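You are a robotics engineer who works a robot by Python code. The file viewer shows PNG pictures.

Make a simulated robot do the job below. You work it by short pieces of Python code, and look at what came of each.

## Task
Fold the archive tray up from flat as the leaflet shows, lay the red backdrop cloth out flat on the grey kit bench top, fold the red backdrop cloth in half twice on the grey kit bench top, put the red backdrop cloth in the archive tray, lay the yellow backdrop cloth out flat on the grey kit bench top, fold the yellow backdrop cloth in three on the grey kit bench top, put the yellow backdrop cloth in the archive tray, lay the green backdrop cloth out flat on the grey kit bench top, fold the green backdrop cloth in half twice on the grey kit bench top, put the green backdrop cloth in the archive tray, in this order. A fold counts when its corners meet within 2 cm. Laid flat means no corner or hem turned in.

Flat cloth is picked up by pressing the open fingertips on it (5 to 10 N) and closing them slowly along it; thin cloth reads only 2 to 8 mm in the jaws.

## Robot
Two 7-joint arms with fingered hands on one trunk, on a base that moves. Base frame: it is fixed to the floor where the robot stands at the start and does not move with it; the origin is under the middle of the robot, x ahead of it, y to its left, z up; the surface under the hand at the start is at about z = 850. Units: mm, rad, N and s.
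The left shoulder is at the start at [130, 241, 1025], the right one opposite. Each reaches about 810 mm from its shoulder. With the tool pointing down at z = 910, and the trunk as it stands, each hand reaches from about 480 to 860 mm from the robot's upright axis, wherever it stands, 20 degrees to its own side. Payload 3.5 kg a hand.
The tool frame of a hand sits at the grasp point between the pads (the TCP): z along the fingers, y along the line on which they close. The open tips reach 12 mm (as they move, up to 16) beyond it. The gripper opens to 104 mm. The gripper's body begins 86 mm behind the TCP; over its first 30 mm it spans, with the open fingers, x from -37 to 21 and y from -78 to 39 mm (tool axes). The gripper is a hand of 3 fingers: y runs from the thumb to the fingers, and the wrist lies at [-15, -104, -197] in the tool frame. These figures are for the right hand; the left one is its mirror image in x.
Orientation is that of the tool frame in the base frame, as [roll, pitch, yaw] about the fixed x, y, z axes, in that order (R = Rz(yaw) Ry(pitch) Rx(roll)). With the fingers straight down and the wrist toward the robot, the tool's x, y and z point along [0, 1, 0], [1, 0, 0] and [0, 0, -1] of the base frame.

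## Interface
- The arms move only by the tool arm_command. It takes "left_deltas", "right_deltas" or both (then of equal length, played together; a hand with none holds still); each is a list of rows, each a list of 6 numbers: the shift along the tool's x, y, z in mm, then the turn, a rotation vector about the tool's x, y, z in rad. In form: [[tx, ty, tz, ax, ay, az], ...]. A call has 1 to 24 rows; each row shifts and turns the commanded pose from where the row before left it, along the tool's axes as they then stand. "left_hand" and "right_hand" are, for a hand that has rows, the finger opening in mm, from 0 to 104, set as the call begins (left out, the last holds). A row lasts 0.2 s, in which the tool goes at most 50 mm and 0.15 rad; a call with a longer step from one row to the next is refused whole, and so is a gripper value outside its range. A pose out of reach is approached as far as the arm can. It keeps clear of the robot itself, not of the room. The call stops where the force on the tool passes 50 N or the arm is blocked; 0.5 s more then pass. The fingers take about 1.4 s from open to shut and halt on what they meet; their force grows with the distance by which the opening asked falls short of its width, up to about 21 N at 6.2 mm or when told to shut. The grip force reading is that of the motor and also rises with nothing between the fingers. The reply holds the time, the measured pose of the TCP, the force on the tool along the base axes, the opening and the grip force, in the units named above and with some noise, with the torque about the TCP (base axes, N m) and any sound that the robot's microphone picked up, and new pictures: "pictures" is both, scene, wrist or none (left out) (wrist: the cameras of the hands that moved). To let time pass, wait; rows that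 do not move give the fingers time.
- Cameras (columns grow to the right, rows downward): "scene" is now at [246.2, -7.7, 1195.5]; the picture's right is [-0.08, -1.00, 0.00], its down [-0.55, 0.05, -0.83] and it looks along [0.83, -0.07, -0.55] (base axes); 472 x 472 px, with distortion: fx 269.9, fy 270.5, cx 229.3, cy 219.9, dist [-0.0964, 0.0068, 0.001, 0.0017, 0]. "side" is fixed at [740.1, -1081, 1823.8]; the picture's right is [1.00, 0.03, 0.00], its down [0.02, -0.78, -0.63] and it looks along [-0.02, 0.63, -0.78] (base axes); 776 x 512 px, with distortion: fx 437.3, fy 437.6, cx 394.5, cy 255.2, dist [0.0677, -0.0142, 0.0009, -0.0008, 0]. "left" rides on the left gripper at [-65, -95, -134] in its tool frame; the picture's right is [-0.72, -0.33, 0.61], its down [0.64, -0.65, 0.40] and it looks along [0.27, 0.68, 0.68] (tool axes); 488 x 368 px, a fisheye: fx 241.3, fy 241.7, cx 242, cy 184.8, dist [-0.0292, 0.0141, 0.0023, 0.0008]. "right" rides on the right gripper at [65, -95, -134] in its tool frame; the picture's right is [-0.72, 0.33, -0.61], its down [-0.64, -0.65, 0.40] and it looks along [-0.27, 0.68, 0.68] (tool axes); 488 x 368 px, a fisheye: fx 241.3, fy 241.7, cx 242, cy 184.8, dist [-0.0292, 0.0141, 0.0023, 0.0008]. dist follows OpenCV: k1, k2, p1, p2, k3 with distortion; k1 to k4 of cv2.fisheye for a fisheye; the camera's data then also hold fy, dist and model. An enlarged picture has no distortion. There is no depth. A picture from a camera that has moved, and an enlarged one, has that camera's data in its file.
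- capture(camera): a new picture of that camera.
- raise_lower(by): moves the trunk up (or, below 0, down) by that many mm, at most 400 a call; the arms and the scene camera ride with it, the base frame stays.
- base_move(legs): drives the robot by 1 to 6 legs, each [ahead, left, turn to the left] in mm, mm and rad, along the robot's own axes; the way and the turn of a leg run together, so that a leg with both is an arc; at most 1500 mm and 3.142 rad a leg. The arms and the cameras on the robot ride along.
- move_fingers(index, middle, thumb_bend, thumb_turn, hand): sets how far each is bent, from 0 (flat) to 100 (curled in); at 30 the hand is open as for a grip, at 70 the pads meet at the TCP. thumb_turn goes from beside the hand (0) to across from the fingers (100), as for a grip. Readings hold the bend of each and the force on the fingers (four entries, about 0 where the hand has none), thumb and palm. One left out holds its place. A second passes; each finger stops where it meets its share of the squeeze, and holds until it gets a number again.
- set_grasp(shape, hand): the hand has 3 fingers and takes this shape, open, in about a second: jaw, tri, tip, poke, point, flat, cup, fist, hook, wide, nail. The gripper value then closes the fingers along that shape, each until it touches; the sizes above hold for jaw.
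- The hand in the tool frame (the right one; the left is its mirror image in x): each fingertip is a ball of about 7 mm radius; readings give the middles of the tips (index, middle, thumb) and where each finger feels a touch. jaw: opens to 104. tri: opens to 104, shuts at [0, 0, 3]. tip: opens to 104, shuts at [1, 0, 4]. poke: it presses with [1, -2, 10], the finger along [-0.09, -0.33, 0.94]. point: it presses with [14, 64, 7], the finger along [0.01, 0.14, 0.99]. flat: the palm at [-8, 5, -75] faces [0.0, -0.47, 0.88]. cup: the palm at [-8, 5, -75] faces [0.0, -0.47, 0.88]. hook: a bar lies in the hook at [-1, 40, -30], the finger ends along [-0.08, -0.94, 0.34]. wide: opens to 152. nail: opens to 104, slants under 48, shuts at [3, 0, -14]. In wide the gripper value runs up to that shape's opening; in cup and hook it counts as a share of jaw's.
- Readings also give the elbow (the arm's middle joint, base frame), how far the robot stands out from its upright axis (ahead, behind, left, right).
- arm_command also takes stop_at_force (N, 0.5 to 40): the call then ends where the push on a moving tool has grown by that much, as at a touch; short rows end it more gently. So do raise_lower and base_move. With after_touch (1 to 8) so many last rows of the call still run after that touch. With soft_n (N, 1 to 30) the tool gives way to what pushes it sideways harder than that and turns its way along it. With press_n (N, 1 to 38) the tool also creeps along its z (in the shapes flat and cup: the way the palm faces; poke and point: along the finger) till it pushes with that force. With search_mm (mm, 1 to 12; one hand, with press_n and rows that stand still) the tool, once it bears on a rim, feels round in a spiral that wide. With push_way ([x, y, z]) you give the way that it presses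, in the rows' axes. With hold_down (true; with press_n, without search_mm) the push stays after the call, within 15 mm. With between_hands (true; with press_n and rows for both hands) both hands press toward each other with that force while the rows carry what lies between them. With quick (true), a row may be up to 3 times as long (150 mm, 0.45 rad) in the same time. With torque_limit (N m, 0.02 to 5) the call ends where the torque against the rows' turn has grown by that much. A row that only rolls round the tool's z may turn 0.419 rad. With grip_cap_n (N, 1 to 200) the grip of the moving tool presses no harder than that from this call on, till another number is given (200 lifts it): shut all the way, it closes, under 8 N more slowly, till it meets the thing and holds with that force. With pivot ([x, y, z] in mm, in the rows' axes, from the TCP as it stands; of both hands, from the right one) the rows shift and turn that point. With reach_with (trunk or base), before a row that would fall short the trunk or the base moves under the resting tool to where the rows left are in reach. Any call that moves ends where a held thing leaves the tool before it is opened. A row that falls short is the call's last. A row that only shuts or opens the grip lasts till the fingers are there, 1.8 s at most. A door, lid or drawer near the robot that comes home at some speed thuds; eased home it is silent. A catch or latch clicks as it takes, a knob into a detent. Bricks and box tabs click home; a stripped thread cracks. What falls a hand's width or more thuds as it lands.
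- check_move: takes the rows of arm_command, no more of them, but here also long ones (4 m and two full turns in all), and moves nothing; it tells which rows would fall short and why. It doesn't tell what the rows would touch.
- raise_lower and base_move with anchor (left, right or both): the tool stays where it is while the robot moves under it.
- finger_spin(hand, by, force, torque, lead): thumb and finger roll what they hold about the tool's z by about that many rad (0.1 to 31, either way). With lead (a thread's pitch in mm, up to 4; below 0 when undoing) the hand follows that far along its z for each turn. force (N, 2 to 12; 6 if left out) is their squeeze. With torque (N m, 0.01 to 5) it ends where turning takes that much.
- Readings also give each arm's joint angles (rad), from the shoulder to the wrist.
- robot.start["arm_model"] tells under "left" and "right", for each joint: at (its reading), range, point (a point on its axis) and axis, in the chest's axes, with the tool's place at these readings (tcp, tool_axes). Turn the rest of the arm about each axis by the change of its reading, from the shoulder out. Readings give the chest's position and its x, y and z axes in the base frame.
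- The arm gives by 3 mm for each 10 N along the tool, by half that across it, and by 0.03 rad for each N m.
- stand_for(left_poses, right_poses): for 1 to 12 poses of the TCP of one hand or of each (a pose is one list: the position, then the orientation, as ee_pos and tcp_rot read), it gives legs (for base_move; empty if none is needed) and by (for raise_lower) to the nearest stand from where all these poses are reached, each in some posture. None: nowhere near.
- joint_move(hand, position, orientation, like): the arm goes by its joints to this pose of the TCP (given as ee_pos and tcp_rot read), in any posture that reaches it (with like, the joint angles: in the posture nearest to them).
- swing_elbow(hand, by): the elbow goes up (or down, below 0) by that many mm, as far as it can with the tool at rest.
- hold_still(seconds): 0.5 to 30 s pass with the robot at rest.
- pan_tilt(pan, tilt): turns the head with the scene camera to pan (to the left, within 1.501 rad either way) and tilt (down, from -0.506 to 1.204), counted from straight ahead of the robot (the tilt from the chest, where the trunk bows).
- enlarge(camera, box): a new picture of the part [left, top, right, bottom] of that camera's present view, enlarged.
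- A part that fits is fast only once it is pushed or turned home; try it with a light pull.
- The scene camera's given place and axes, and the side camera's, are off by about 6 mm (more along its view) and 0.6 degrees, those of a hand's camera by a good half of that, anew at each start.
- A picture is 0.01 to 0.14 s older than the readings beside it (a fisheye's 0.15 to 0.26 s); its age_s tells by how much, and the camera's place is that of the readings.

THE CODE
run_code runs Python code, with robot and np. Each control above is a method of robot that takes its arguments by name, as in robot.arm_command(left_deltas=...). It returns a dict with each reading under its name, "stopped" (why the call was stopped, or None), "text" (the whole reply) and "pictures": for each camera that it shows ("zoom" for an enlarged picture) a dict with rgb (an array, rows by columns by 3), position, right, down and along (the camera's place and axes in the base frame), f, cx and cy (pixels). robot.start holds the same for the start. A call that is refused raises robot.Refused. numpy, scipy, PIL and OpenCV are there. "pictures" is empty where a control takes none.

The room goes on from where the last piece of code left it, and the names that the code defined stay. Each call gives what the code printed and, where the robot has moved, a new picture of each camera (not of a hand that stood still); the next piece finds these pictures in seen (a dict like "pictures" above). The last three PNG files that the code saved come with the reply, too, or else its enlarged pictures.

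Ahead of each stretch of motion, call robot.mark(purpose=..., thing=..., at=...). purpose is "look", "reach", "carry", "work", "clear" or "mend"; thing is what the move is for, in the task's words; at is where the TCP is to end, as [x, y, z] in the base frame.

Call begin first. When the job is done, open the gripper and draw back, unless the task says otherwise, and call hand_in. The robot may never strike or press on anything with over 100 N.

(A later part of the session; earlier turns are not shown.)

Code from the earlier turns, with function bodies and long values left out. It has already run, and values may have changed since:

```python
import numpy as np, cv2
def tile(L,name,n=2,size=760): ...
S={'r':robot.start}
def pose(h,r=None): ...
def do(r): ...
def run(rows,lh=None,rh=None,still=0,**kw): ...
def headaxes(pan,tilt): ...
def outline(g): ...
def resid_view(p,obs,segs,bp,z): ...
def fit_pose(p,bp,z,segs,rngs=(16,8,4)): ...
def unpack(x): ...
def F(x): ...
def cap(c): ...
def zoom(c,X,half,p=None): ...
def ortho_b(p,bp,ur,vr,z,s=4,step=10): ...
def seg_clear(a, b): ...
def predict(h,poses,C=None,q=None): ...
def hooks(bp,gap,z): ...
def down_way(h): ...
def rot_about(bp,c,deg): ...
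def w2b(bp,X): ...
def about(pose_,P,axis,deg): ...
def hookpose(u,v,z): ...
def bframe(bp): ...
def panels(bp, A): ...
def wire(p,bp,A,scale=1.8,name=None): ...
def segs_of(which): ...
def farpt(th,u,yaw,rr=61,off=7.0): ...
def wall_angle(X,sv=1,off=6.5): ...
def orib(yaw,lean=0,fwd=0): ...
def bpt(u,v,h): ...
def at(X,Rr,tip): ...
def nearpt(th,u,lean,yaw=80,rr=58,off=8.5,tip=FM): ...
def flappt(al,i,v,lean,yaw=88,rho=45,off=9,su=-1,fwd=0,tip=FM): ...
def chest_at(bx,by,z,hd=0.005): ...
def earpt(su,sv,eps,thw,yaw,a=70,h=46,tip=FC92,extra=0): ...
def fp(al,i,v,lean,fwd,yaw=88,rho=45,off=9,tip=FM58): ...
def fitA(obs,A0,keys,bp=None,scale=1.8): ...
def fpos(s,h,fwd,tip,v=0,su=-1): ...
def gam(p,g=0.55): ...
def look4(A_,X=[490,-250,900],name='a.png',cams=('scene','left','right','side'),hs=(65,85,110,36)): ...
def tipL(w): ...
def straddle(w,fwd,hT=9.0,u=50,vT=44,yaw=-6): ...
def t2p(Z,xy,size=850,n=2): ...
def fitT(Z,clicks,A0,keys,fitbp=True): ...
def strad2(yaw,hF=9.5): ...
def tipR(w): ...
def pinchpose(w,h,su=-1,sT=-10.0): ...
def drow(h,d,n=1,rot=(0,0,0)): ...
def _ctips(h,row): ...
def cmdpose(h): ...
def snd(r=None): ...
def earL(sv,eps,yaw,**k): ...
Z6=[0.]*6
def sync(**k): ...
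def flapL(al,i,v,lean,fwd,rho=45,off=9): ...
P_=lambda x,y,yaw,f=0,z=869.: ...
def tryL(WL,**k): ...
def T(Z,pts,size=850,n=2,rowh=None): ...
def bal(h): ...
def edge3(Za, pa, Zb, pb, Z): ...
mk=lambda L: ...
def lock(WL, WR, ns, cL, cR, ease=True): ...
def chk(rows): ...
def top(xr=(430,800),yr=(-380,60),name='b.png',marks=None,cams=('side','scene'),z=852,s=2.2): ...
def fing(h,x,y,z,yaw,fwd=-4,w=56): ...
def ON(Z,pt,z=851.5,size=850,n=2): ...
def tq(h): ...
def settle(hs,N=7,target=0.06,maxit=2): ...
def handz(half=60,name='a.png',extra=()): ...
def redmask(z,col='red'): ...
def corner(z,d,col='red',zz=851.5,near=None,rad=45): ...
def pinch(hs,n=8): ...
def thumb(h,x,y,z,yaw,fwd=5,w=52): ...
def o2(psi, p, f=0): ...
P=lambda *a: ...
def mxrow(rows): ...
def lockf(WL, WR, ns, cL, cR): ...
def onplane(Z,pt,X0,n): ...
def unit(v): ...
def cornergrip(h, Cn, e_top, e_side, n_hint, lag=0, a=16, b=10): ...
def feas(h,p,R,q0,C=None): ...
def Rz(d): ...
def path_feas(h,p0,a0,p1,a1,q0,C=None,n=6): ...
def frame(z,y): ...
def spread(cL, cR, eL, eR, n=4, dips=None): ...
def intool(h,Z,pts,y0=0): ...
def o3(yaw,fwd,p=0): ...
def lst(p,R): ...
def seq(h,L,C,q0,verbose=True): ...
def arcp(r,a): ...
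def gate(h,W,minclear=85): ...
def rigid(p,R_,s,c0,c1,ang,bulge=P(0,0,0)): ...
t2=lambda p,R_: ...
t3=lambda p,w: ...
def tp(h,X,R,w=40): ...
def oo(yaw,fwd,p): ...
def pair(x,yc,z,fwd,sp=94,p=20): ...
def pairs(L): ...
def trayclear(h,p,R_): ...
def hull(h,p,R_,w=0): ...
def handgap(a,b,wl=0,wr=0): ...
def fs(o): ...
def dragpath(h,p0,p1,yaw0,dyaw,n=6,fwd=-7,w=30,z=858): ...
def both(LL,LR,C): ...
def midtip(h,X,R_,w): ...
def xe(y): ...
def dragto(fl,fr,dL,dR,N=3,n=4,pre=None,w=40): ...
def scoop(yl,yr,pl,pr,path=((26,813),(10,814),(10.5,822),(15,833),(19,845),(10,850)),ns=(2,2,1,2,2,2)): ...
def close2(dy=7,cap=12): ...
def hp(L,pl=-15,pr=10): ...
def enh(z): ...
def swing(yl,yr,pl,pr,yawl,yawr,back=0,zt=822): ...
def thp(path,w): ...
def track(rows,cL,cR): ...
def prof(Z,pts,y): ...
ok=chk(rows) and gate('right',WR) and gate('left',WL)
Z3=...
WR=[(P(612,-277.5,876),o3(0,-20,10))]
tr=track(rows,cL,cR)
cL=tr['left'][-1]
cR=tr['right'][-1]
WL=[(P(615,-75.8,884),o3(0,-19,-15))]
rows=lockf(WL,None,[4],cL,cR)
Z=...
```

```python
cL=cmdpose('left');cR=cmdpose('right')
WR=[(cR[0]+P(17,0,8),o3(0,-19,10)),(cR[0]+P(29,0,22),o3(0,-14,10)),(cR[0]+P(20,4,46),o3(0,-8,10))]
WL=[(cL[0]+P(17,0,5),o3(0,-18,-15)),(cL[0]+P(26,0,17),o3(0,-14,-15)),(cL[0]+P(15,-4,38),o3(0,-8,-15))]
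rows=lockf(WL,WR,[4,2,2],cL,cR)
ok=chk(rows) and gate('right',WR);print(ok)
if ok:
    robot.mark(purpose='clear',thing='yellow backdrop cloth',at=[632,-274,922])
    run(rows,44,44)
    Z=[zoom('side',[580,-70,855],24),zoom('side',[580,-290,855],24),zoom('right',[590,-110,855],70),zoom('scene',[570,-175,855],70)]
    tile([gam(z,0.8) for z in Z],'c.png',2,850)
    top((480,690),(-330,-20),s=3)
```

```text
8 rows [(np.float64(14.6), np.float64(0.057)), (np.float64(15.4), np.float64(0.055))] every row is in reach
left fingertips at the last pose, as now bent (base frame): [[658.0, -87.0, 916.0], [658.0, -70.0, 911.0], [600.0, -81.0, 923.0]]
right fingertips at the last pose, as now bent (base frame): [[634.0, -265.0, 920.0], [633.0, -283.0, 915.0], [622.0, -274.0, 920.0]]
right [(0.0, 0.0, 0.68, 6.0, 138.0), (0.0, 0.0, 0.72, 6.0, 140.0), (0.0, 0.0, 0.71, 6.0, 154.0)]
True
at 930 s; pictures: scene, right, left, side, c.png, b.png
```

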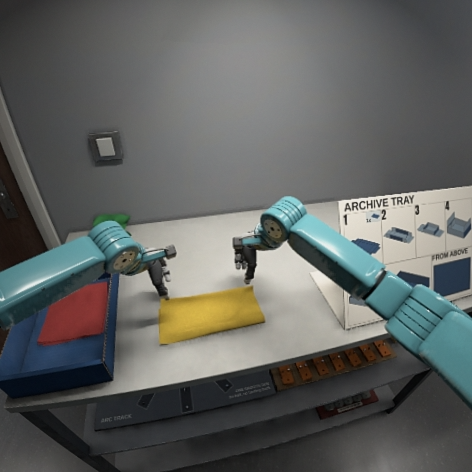

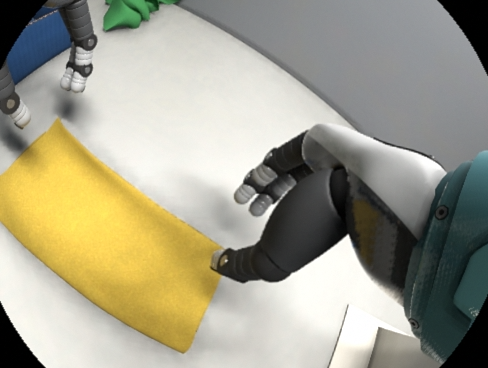

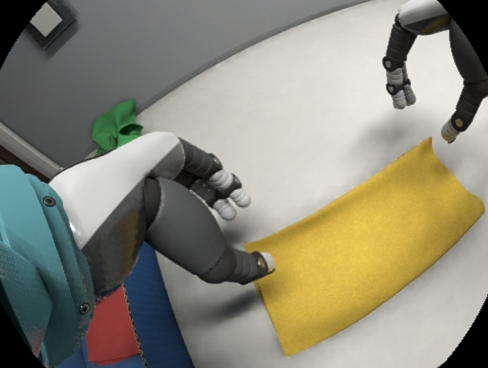

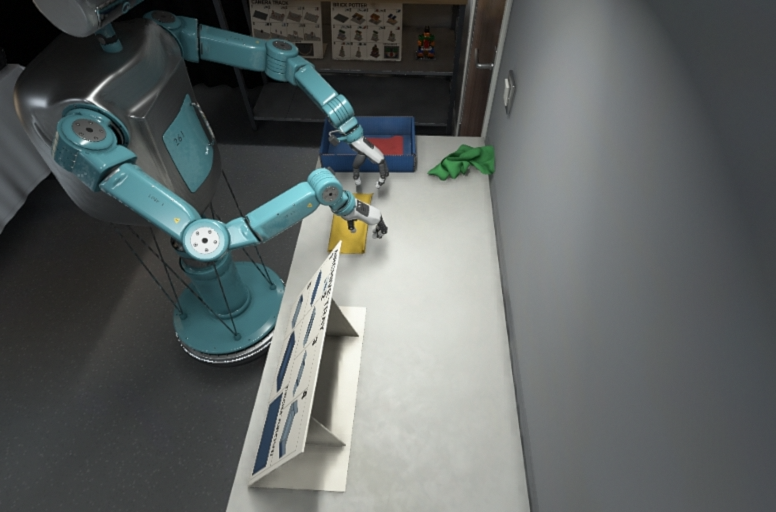

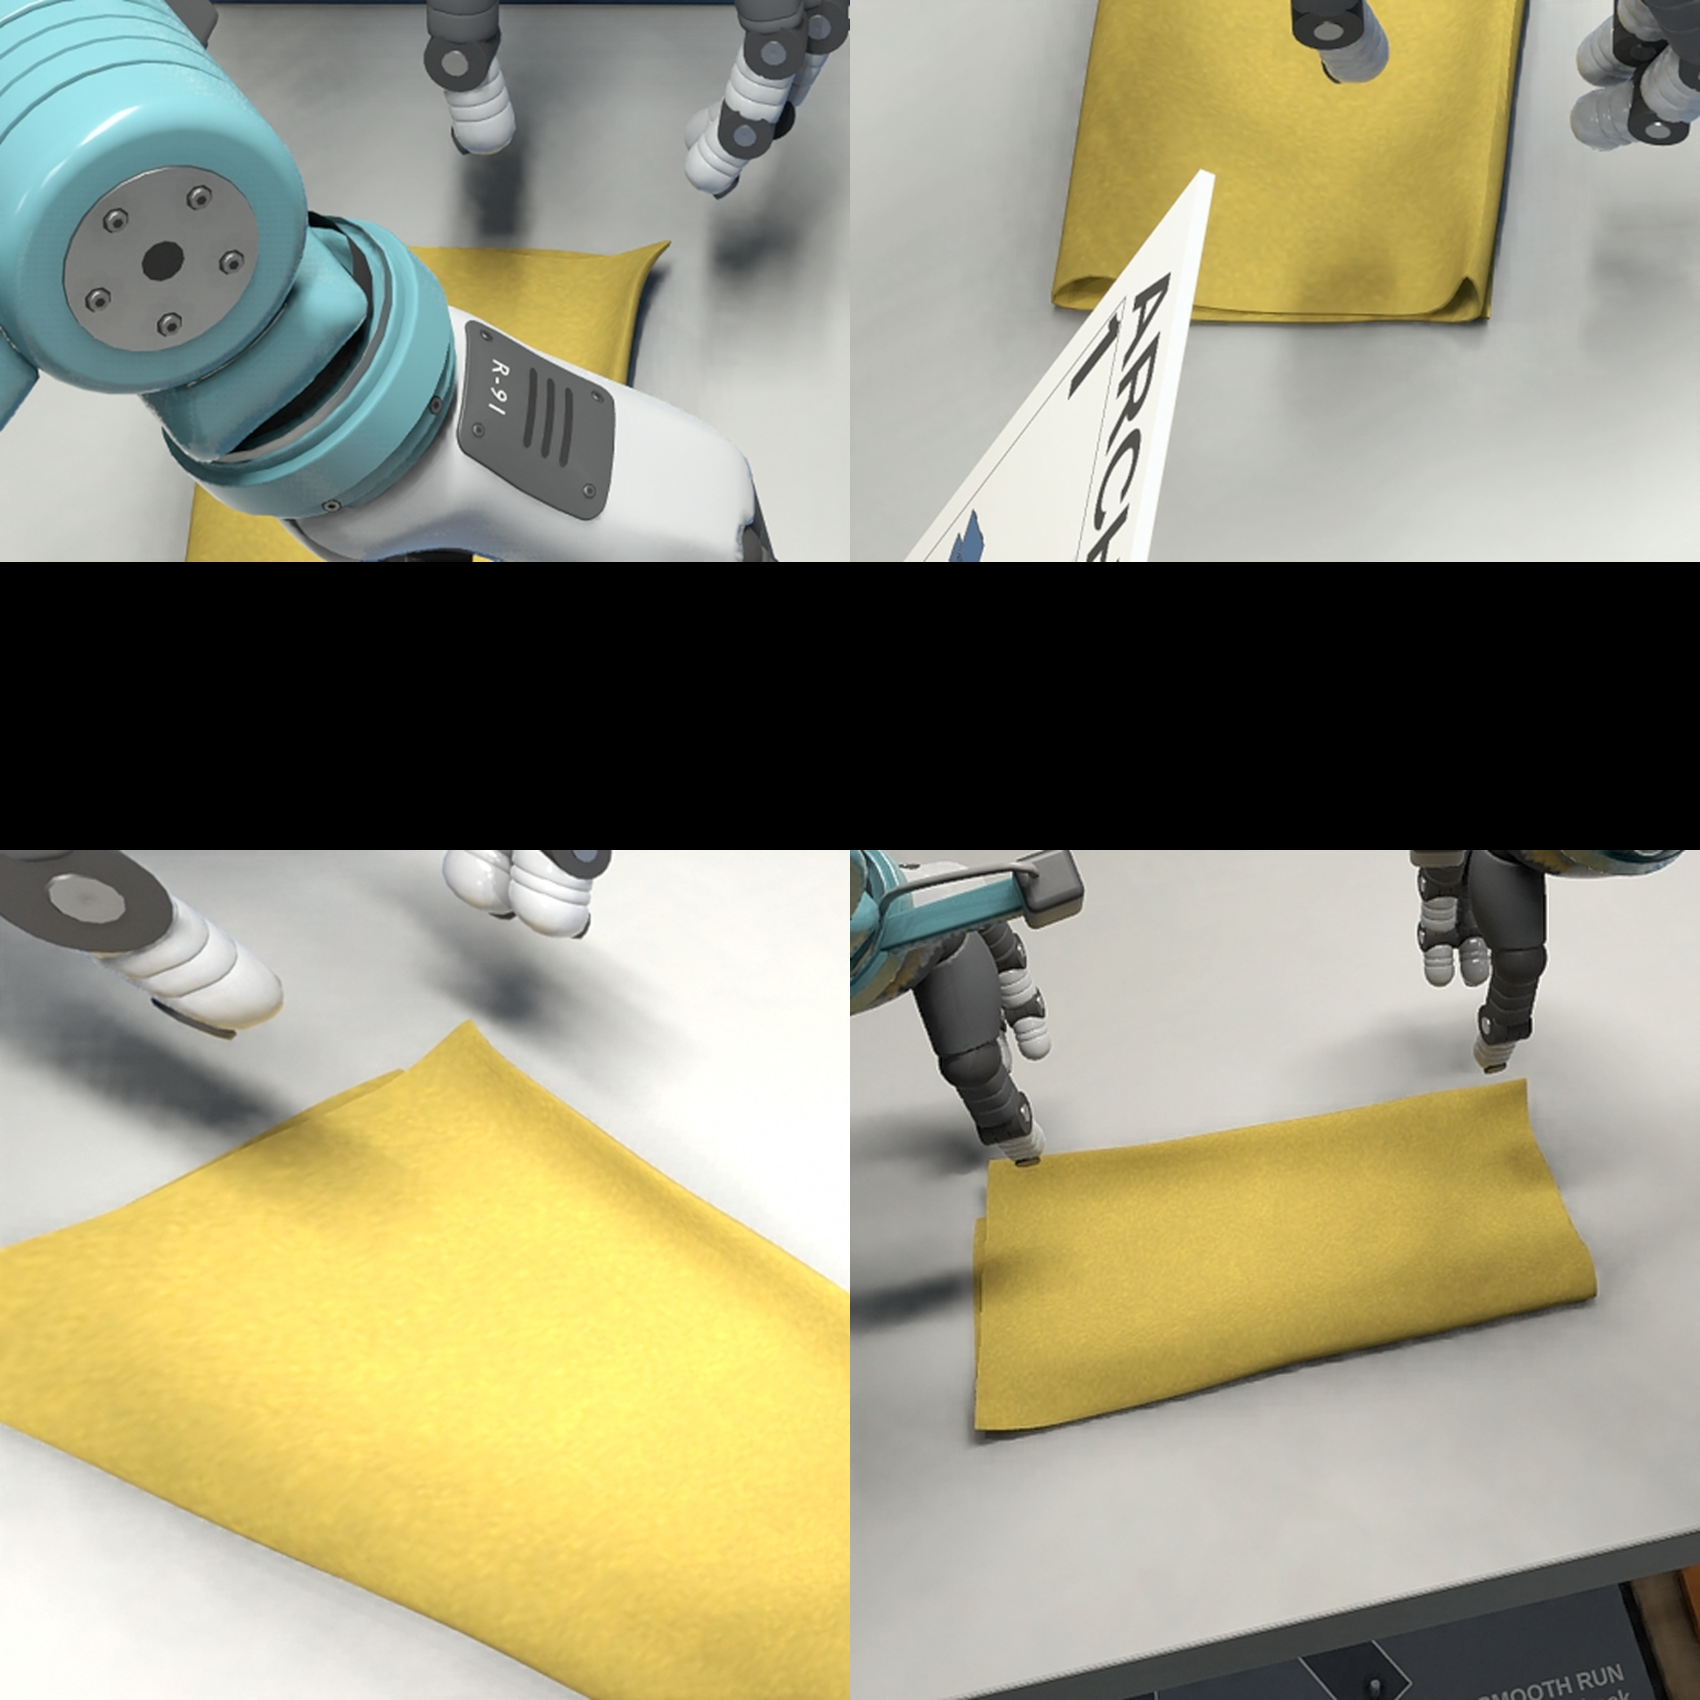

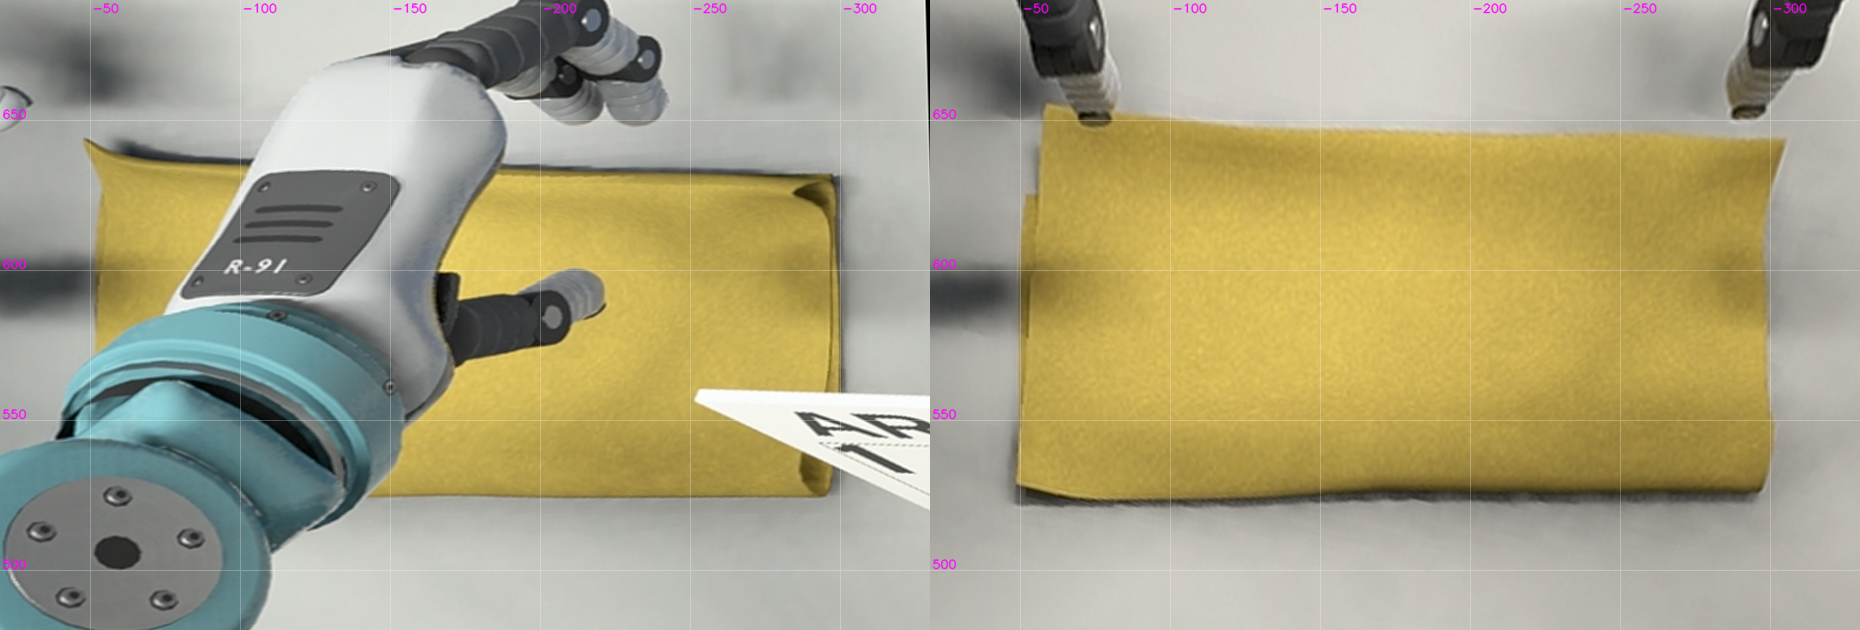

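```python
a=T(Z,[(670,241),(470,1021),(989,1161)]);b=T(Z,[(402,1070),(975,1218)]);print('left',a-b,np.linalg.norm(a-b))
ON(Z,(402,1070),851);ON(Z,(975,1218),851)
c=T(Z,[(1468,276),(1525,1079)]);d=ON(Z,(1490,318),851);print(c-d)
T(Z,[(1052,303),(1596,1296)])
Z3=[zoom('side',[535,-296,857],8),zoom('side',[625,-296,857],8),zoom('right',[630,-55,855],22),zoom('scene',[530,-52,855],18)]
tile([gam(z,0.7) for z in Z3],'a.png',2,850)
```

```text
[645.5 -59.5 864. ] [0.9 1.5 0.6] [[643.8, -46.9], [652.2, -47.2], [655.8, -58.2]]
[628.1 -50.7 850.3] [0.9 0.9] [[628.7, -50.4], [626.5, -51.3]]
left [17.4 -8.7 13.7] 23.760461353477357
[628.7 -50.4 851. ]
[626.5 -51.3 851. ]
[ 628.4 -298.7  869.5] [0. 0.] [[626.2, -283.5], [643.9, -304.8]]
[ 632.6 -296.6  851. ]
[-4.2 -2.  18.5]
[ 525.4 -296.4  853.1] [0.1 0.1] [[524.9, -294.7], [526.8, -297.0]]
at 930 s; pictures: a.png
```

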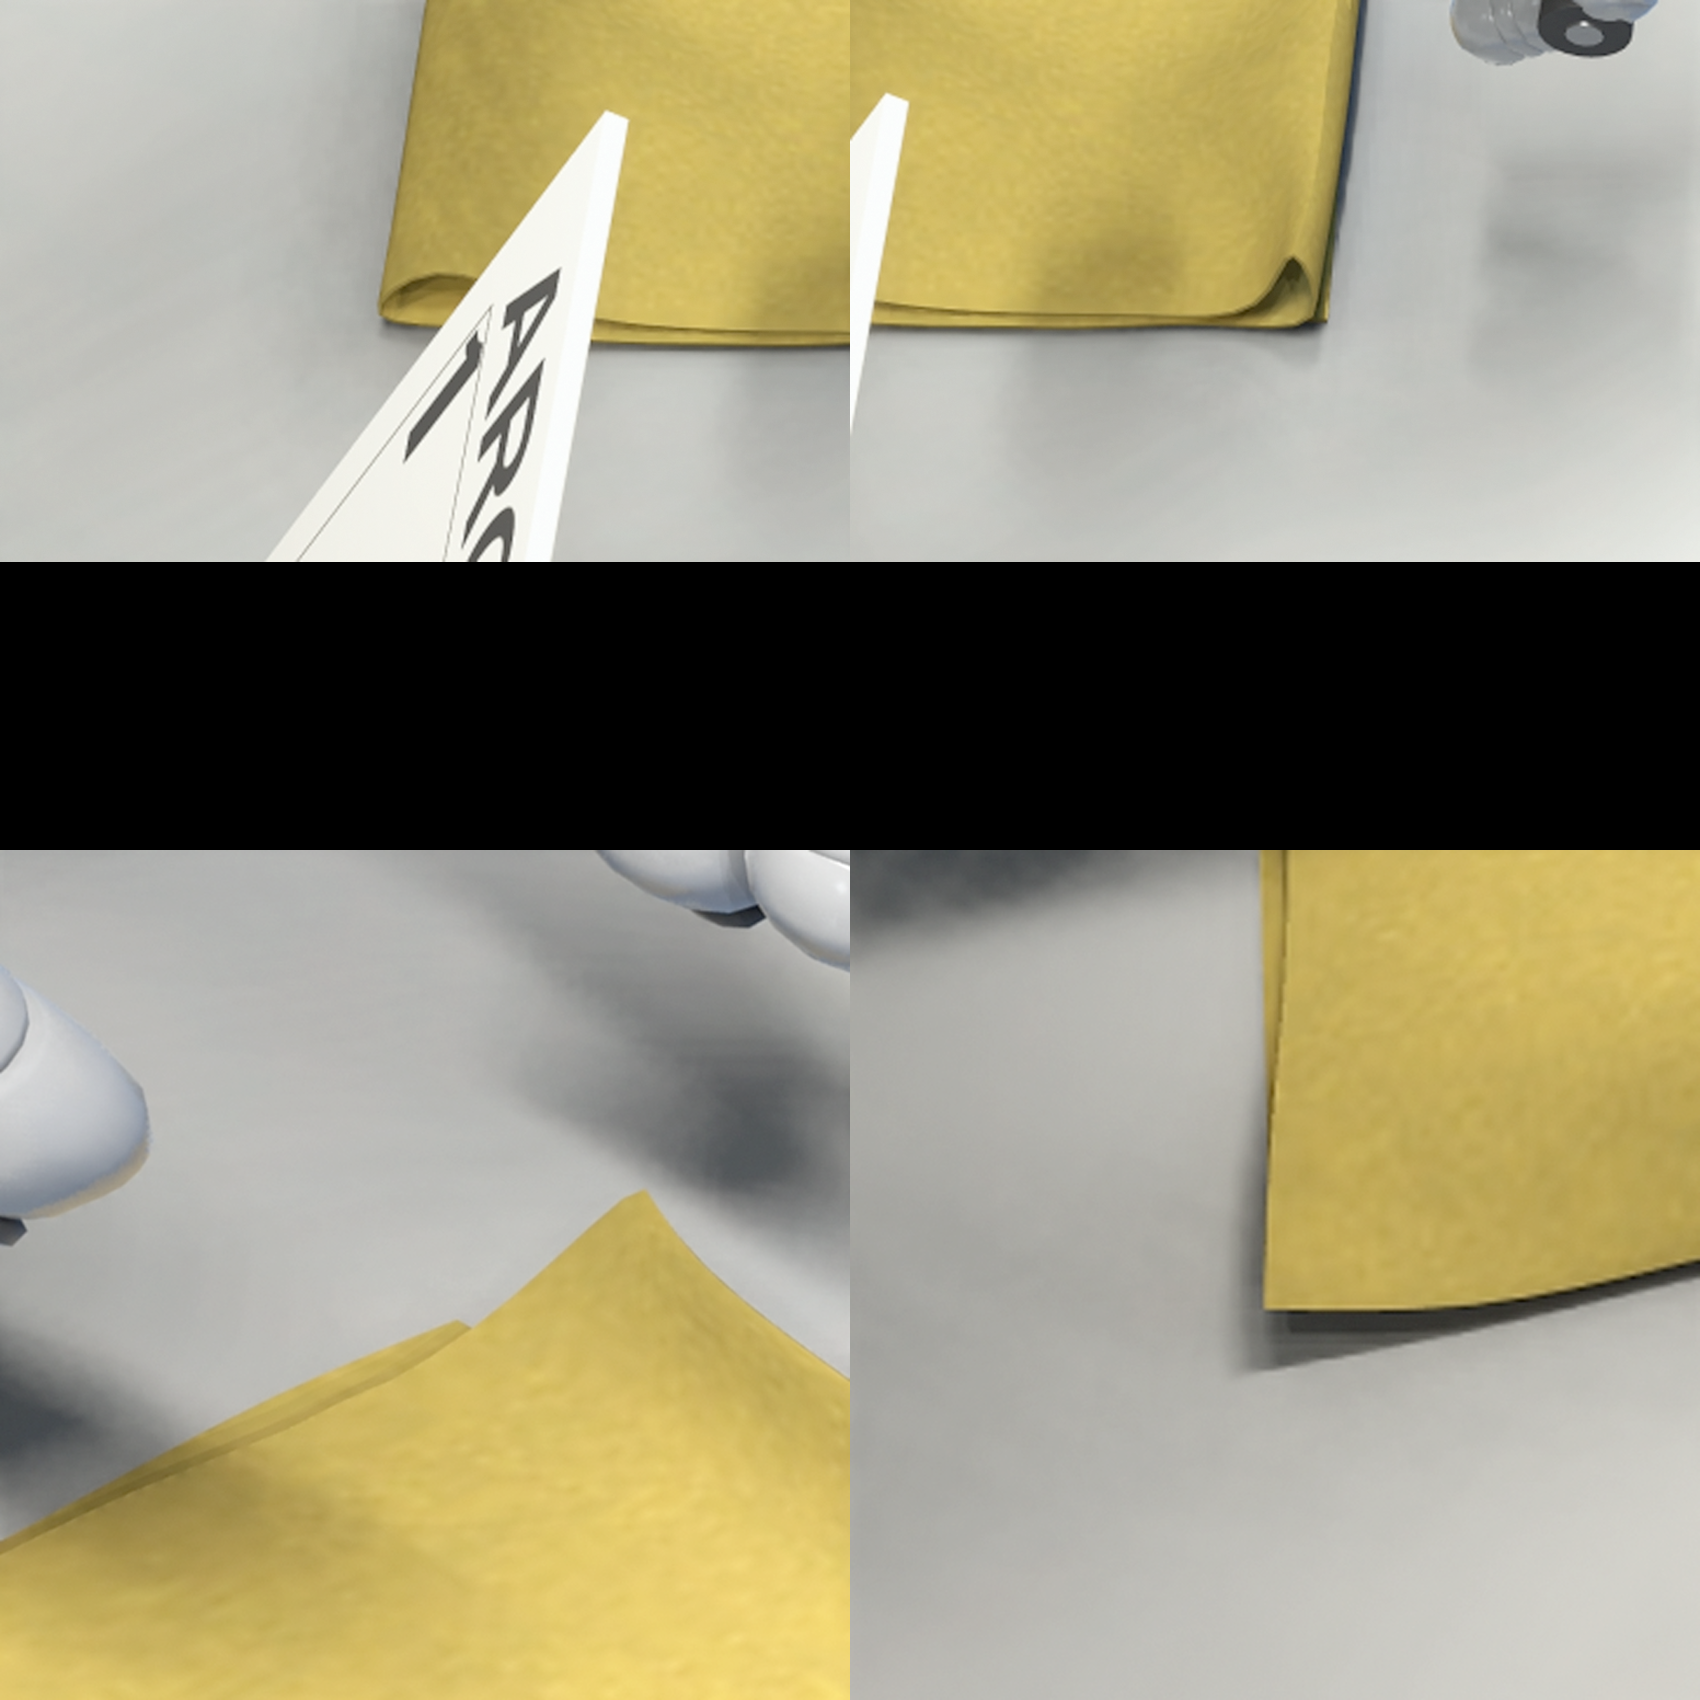

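```python
import linecache
def src(name):
    for k in sorted([k for k in linecache.cache if k.startswith('code')],key=lambda s:int(''.join(c for c in s if c.isdigit()) or 0),reverse=True):
        L=linecache.cache[k][2]
        for i,l in enumerate(L):
            if l.startswith('def '+name+'(') or l.startswith(name+'=lambda'):
                j=i+1
                while j<len(L) and (L[j].startswith(' ') or not L[j].strip()): j+=1
                print('#',k);print(''.join(L[i:j]));return
    print(name,'not found')
for n_ in ['thumb','fing','tp','tipL','tipR','midtip','dragto','swing','scoop','close2','thp','settle','pinch','run','drow','at','seq','trayclear','handgap','hull','pair','pairs','rigid','chest_at','fs','lst','pose','tq','spread']: src(n_)
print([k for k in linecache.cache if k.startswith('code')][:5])
```

```text
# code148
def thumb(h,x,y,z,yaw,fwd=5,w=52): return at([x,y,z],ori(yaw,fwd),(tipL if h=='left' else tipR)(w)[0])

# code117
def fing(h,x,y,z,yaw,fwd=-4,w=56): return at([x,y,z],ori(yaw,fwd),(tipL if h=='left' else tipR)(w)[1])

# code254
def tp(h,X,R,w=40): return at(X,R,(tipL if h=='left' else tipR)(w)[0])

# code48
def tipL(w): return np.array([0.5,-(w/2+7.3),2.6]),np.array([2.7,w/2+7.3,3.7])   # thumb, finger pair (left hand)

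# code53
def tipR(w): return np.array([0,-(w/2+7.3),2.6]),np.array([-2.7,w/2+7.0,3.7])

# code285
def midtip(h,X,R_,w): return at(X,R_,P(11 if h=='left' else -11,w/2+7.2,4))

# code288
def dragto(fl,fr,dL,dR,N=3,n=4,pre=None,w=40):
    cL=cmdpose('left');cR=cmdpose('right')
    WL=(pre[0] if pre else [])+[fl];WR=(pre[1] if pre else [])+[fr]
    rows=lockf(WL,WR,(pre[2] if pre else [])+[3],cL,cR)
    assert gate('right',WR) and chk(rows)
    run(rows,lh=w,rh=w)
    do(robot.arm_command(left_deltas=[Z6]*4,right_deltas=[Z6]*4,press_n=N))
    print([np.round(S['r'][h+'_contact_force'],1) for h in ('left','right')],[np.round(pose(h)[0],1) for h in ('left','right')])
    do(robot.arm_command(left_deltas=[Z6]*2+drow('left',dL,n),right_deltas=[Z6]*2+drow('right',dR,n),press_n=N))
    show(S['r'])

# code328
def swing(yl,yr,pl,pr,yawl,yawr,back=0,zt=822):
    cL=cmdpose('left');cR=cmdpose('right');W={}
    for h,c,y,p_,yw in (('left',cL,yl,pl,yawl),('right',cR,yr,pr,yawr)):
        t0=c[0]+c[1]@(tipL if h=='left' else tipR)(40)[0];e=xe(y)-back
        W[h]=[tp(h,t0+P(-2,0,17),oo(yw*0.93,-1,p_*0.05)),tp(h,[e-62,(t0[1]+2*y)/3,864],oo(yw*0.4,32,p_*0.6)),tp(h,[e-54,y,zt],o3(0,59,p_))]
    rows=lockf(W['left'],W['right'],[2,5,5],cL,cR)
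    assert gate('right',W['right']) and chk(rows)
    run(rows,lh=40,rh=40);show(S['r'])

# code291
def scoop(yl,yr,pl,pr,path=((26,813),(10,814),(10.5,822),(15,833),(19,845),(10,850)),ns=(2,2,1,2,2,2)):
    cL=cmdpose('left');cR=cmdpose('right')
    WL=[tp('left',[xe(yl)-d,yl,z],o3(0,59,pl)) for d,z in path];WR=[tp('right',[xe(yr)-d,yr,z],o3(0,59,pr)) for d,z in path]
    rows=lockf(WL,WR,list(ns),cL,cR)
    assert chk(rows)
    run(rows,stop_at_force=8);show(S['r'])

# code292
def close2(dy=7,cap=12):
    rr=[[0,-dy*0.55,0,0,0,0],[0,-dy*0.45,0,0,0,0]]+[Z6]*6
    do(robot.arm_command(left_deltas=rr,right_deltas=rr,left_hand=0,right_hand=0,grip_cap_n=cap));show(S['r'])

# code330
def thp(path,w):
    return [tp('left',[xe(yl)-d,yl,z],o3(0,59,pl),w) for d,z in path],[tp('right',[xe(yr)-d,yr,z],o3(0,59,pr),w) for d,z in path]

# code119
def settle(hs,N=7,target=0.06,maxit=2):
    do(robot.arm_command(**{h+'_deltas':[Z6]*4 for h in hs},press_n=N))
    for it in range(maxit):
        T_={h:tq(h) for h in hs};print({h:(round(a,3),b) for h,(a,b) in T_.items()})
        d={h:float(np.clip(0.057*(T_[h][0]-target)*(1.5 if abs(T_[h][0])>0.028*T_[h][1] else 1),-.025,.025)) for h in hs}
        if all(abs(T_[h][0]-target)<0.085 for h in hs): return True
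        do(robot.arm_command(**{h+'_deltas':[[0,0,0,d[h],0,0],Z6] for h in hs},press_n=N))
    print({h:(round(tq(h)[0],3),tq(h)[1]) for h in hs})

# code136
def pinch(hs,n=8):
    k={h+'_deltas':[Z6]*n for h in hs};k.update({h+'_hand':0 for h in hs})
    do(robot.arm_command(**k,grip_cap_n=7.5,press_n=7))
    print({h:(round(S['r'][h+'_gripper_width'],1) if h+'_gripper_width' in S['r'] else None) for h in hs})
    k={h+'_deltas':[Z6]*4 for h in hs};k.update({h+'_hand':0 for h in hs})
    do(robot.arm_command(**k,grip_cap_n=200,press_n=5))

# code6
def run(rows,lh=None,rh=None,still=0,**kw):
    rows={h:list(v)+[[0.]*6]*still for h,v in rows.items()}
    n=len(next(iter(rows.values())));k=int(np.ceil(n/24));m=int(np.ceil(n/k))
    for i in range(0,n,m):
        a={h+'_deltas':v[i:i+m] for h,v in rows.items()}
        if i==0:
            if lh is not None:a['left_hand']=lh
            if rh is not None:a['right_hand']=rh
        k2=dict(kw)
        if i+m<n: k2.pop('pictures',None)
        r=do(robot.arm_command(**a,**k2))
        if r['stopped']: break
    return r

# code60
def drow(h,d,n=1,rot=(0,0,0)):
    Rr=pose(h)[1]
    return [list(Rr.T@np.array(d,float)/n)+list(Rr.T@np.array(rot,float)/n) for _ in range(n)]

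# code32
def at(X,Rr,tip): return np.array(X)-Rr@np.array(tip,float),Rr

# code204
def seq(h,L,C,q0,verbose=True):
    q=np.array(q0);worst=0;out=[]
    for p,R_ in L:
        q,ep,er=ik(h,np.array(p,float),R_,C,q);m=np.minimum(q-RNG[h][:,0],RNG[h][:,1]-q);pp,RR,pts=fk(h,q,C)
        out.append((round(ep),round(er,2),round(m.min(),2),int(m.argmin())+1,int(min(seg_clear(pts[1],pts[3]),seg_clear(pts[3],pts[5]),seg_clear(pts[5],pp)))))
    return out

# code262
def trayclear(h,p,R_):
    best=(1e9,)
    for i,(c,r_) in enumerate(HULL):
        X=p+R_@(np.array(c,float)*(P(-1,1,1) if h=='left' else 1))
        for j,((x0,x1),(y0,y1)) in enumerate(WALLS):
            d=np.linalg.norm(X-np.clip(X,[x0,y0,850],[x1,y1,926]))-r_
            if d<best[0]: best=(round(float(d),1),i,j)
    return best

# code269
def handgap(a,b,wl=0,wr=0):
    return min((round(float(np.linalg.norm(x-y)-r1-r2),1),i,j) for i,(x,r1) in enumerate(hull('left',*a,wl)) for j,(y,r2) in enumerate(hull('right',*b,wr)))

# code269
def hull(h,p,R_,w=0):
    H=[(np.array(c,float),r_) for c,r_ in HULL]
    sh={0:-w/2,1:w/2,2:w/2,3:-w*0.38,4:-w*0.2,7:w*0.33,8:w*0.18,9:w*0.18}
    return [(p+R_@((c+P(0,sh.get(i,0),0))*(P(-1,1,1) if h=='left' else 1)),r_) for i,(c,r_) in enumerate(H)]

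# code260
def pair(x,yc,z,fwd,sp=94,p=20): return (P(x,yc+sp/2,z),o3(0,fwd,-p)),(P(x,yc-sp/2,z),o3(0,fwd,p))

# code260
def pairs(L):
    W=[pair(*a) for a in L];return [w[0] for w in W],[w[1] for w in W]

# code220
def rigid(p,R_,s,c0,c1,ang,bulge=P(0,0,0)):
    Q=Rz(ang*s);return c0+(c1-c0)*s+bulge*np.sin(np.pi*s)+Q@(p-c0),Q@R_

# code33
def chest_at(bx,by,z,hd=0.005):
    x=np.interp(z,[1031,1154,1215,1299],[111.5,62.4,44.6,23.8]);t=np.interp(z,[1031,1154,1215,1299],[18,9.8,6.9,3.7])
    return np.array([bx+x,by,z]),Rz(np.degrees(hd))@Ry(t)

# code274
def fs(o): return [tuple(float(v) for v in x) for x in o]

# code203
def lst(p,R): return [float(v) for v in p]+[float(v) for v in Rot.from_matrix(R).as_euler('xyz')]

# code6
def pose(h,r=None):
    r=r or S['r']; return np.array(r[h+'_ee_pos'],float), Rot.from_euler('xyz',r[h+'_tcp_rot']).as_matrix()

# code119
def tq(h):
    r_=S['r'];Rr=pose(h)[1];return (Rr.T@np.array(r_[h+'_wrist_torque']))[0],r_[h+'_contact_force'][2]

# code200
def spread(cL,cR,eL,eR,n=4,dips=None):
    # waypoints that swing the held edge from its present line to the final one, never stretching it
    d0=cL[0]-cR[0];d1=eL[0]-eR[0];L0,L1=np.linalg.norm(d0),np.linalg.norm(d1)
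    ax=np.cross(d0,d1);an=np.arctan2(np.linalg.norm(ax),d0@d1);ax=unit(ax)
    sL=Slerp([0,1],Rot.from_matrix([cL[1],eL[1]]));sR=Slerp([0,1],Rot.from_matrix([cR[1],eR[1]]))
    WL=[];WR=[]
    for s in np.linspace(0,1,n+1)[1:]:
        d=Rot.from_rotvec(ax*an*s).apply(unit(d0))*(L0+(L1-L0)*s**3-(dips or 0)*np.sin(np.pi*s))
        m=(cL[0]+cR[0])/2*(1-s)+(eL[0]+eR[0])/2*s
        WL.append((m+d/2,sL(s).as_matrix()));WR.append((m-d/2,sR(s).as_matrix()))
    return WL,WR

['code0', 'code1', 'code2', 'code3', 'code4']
at 930 s; pictures: none, as the robot has not moved
```

```python
cL=cmdpose('left');cR=cmdpose('right')
RL_=o3(0,8,-10);RR_=o3(0,8,8)
WL=[tp('left',X,R_,44) for X,R_ in [((625,-71,897),o3(0,2,-12)),((637,-66.5,880),RL_),((638.5,-66,871),RL_),((638.5,-66,863.5),RL_)]]
WR=[tp('right',X,R_,44) for X,R_ in [((608,-284,893),o3(0,2,9)),((619,-288,875),RR_),((629,-288,871.5),RR_),((635,-288,863.5),RR_)]]
rows=lockf(WL,WR,[2,2,2,2],cL,cR)
ok=chk(rows) and gate('right',WR) and gate('left',WL);print(ok)
if ok:
    robot.mark(purpose='mend',thing='yellow backdrop cloth',at=[float(v) for v in WL[-1][0]])
    run(rows,None,None)
    do(robot.arm_command(left_deltas=[Z6]*4,right_deltas=[Z6]*4,press_n=2))
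    for h in ('left','right'):
        p_,R_=pose(h);print(h,(p_+R_@np.array(S['r'][h+'_fingertips'][2])).round(1),S['r'][h+'_mean force'])
    Z=[zoom('side',[610,-60,855],16),zoom('side',[580,-290,855],24),zoom('right',[630,-60,855],30),zoom('scene',[580,-175,855],70)]
    tile([gam(z,0.8) for z in Z],'c.png',2,850)
```

```text
8 rows [(np.float64(19.1), np.float64(0.101)), (np.float64(16.0), np.float64(0.098))] every row is in reach
left fingertips at the last pose, as now bent (base frame): [[697.0, -73.0, 871.0], [697.0, -56.0, 869.0], [638.0, -67.0, 863.0]]
right fingertips at the last pose, as now bent (base frame): [[693.0, -282.0, 871.0], [693.0, -299.0, 869.0], [634.0, -288.0, 863.0]]
right [(0.0, 0.0, 0.91, 2.0, 150.0), (0.0, 0.0, 0.91, 2.0, 147.0), (0.0, 0.0, 0.88, 2.0, 143.0), (0.0, 0.0, 0.86, 2.0, 140.0)]
left [(0.0, 0.0, 0.66, 2.0, 429.0), (0.0, 0.0, 0.65, 2.0, 435.0), (0.0, 0.0, 0.64, 2.0, 437.0), (0.0, 0.0, 0.63, 2.0, 438.0)]
True
left [638.7 -67.8 859.9] [0.17, 0.22, 0.14]
right [ 633.5 -288.4  860.7] [0.12, -0.03, 0.21]
at 934 s; pictures: scene, right, left, side, c.png
```

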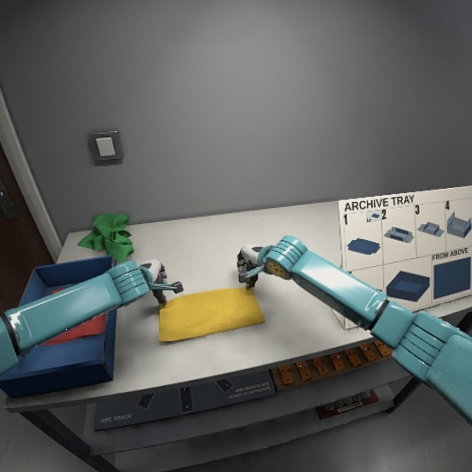

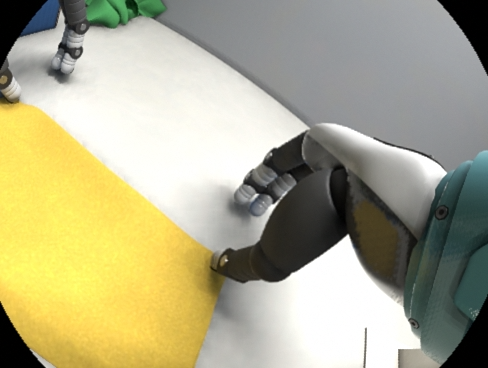

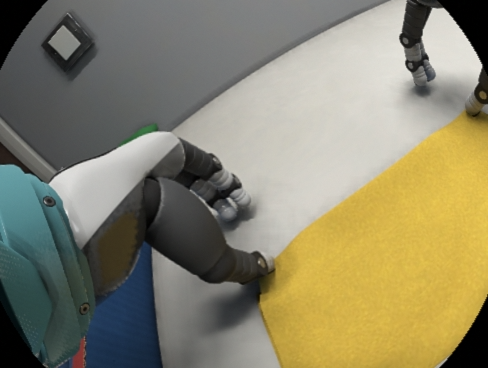

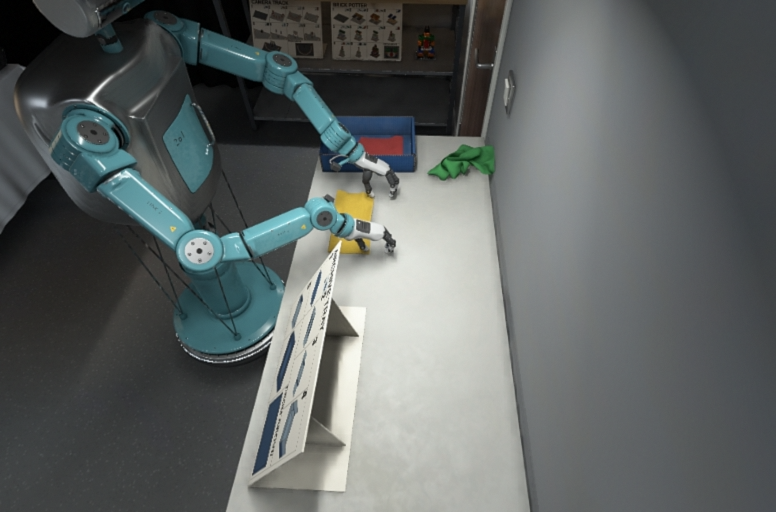

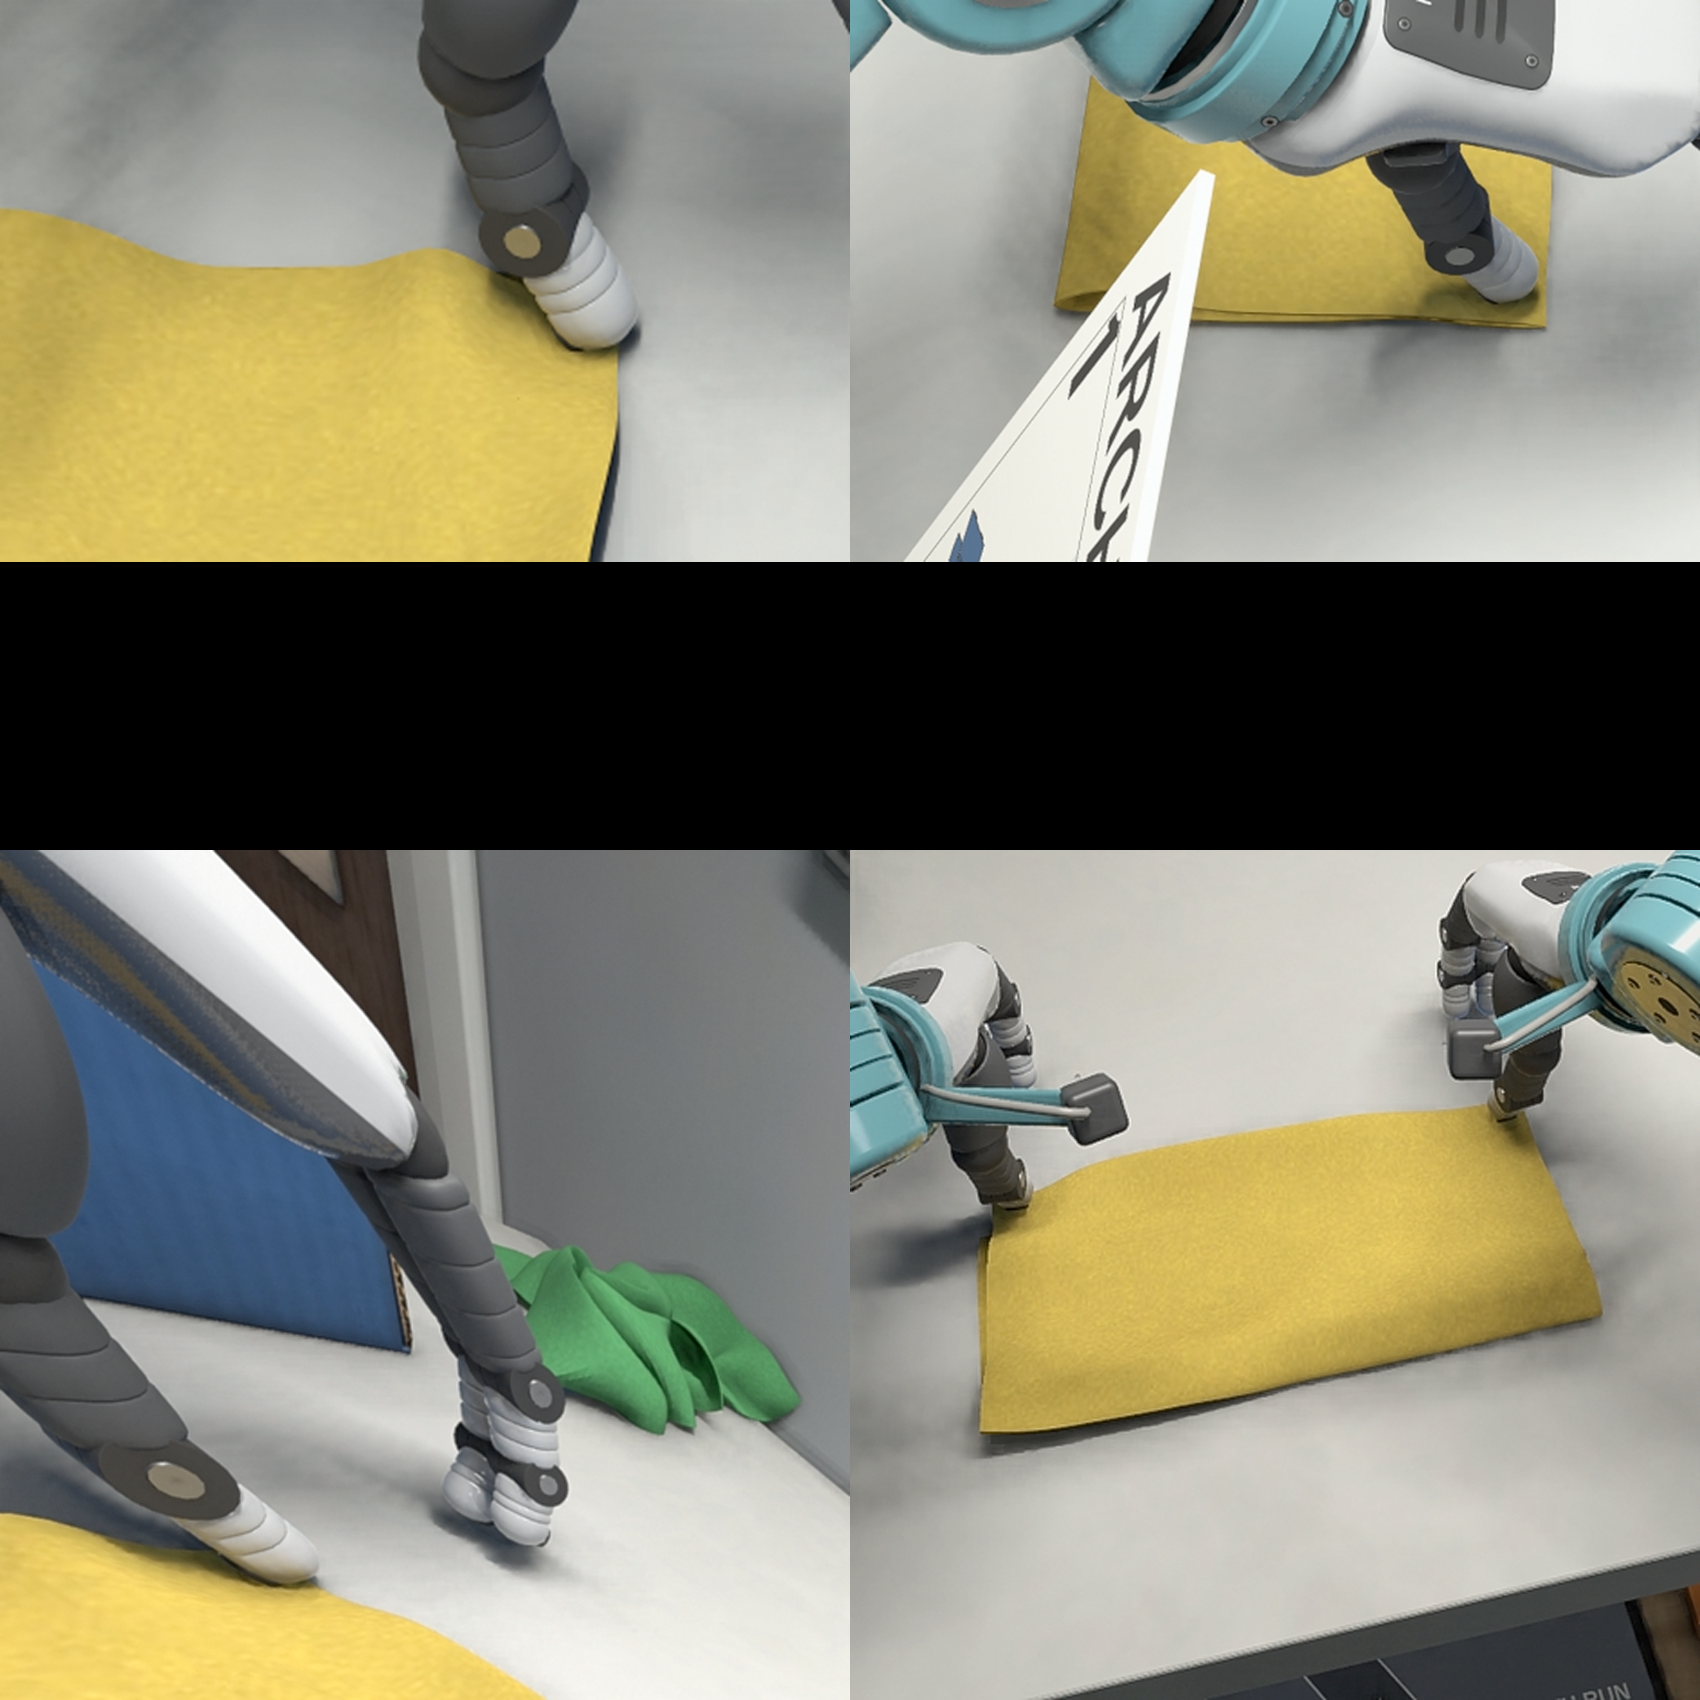

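```python
ON(Z,(618,345),853);ON(Z,(1545,327),852);ON(Z,(993,1212),854);ON(Z,(978,1238),851)
robot.mark(purpose='mend',thing='yellow backdrop cloth',at=[665,-60,862])
do(robot.arm_command(left_deltas=[Z6]*3+drow('left',[-1.5,6,0],4)+[Z6],press_n=2))
h='left';p_,R_=pose(h);print(h,(p_+R_@np.array(S['r'][h+'_fingertips'][2])).round(1),S['r'][h+'_contact_force'])
Z=[zoom('side',[610,-60,855],16),zoom('scene',[600,-60,855],30),zoom('right',[600,-60,855],40),zoom('scene',[580,-175,855],70)]
tile([gam(z,0.8) for z in Z],'c.png',2,850)
```

```text
[644.5 -72.1 853. ]
[ 646.3 -299.9  852. ]
[634.8 -57.8 854. ]
[625.1 -50.7 851. ]
left [638.3 -62.4 860.3] [0.7, -0.3, 2.3]
at 936 s; pictures: scene, left, side, c.png
```

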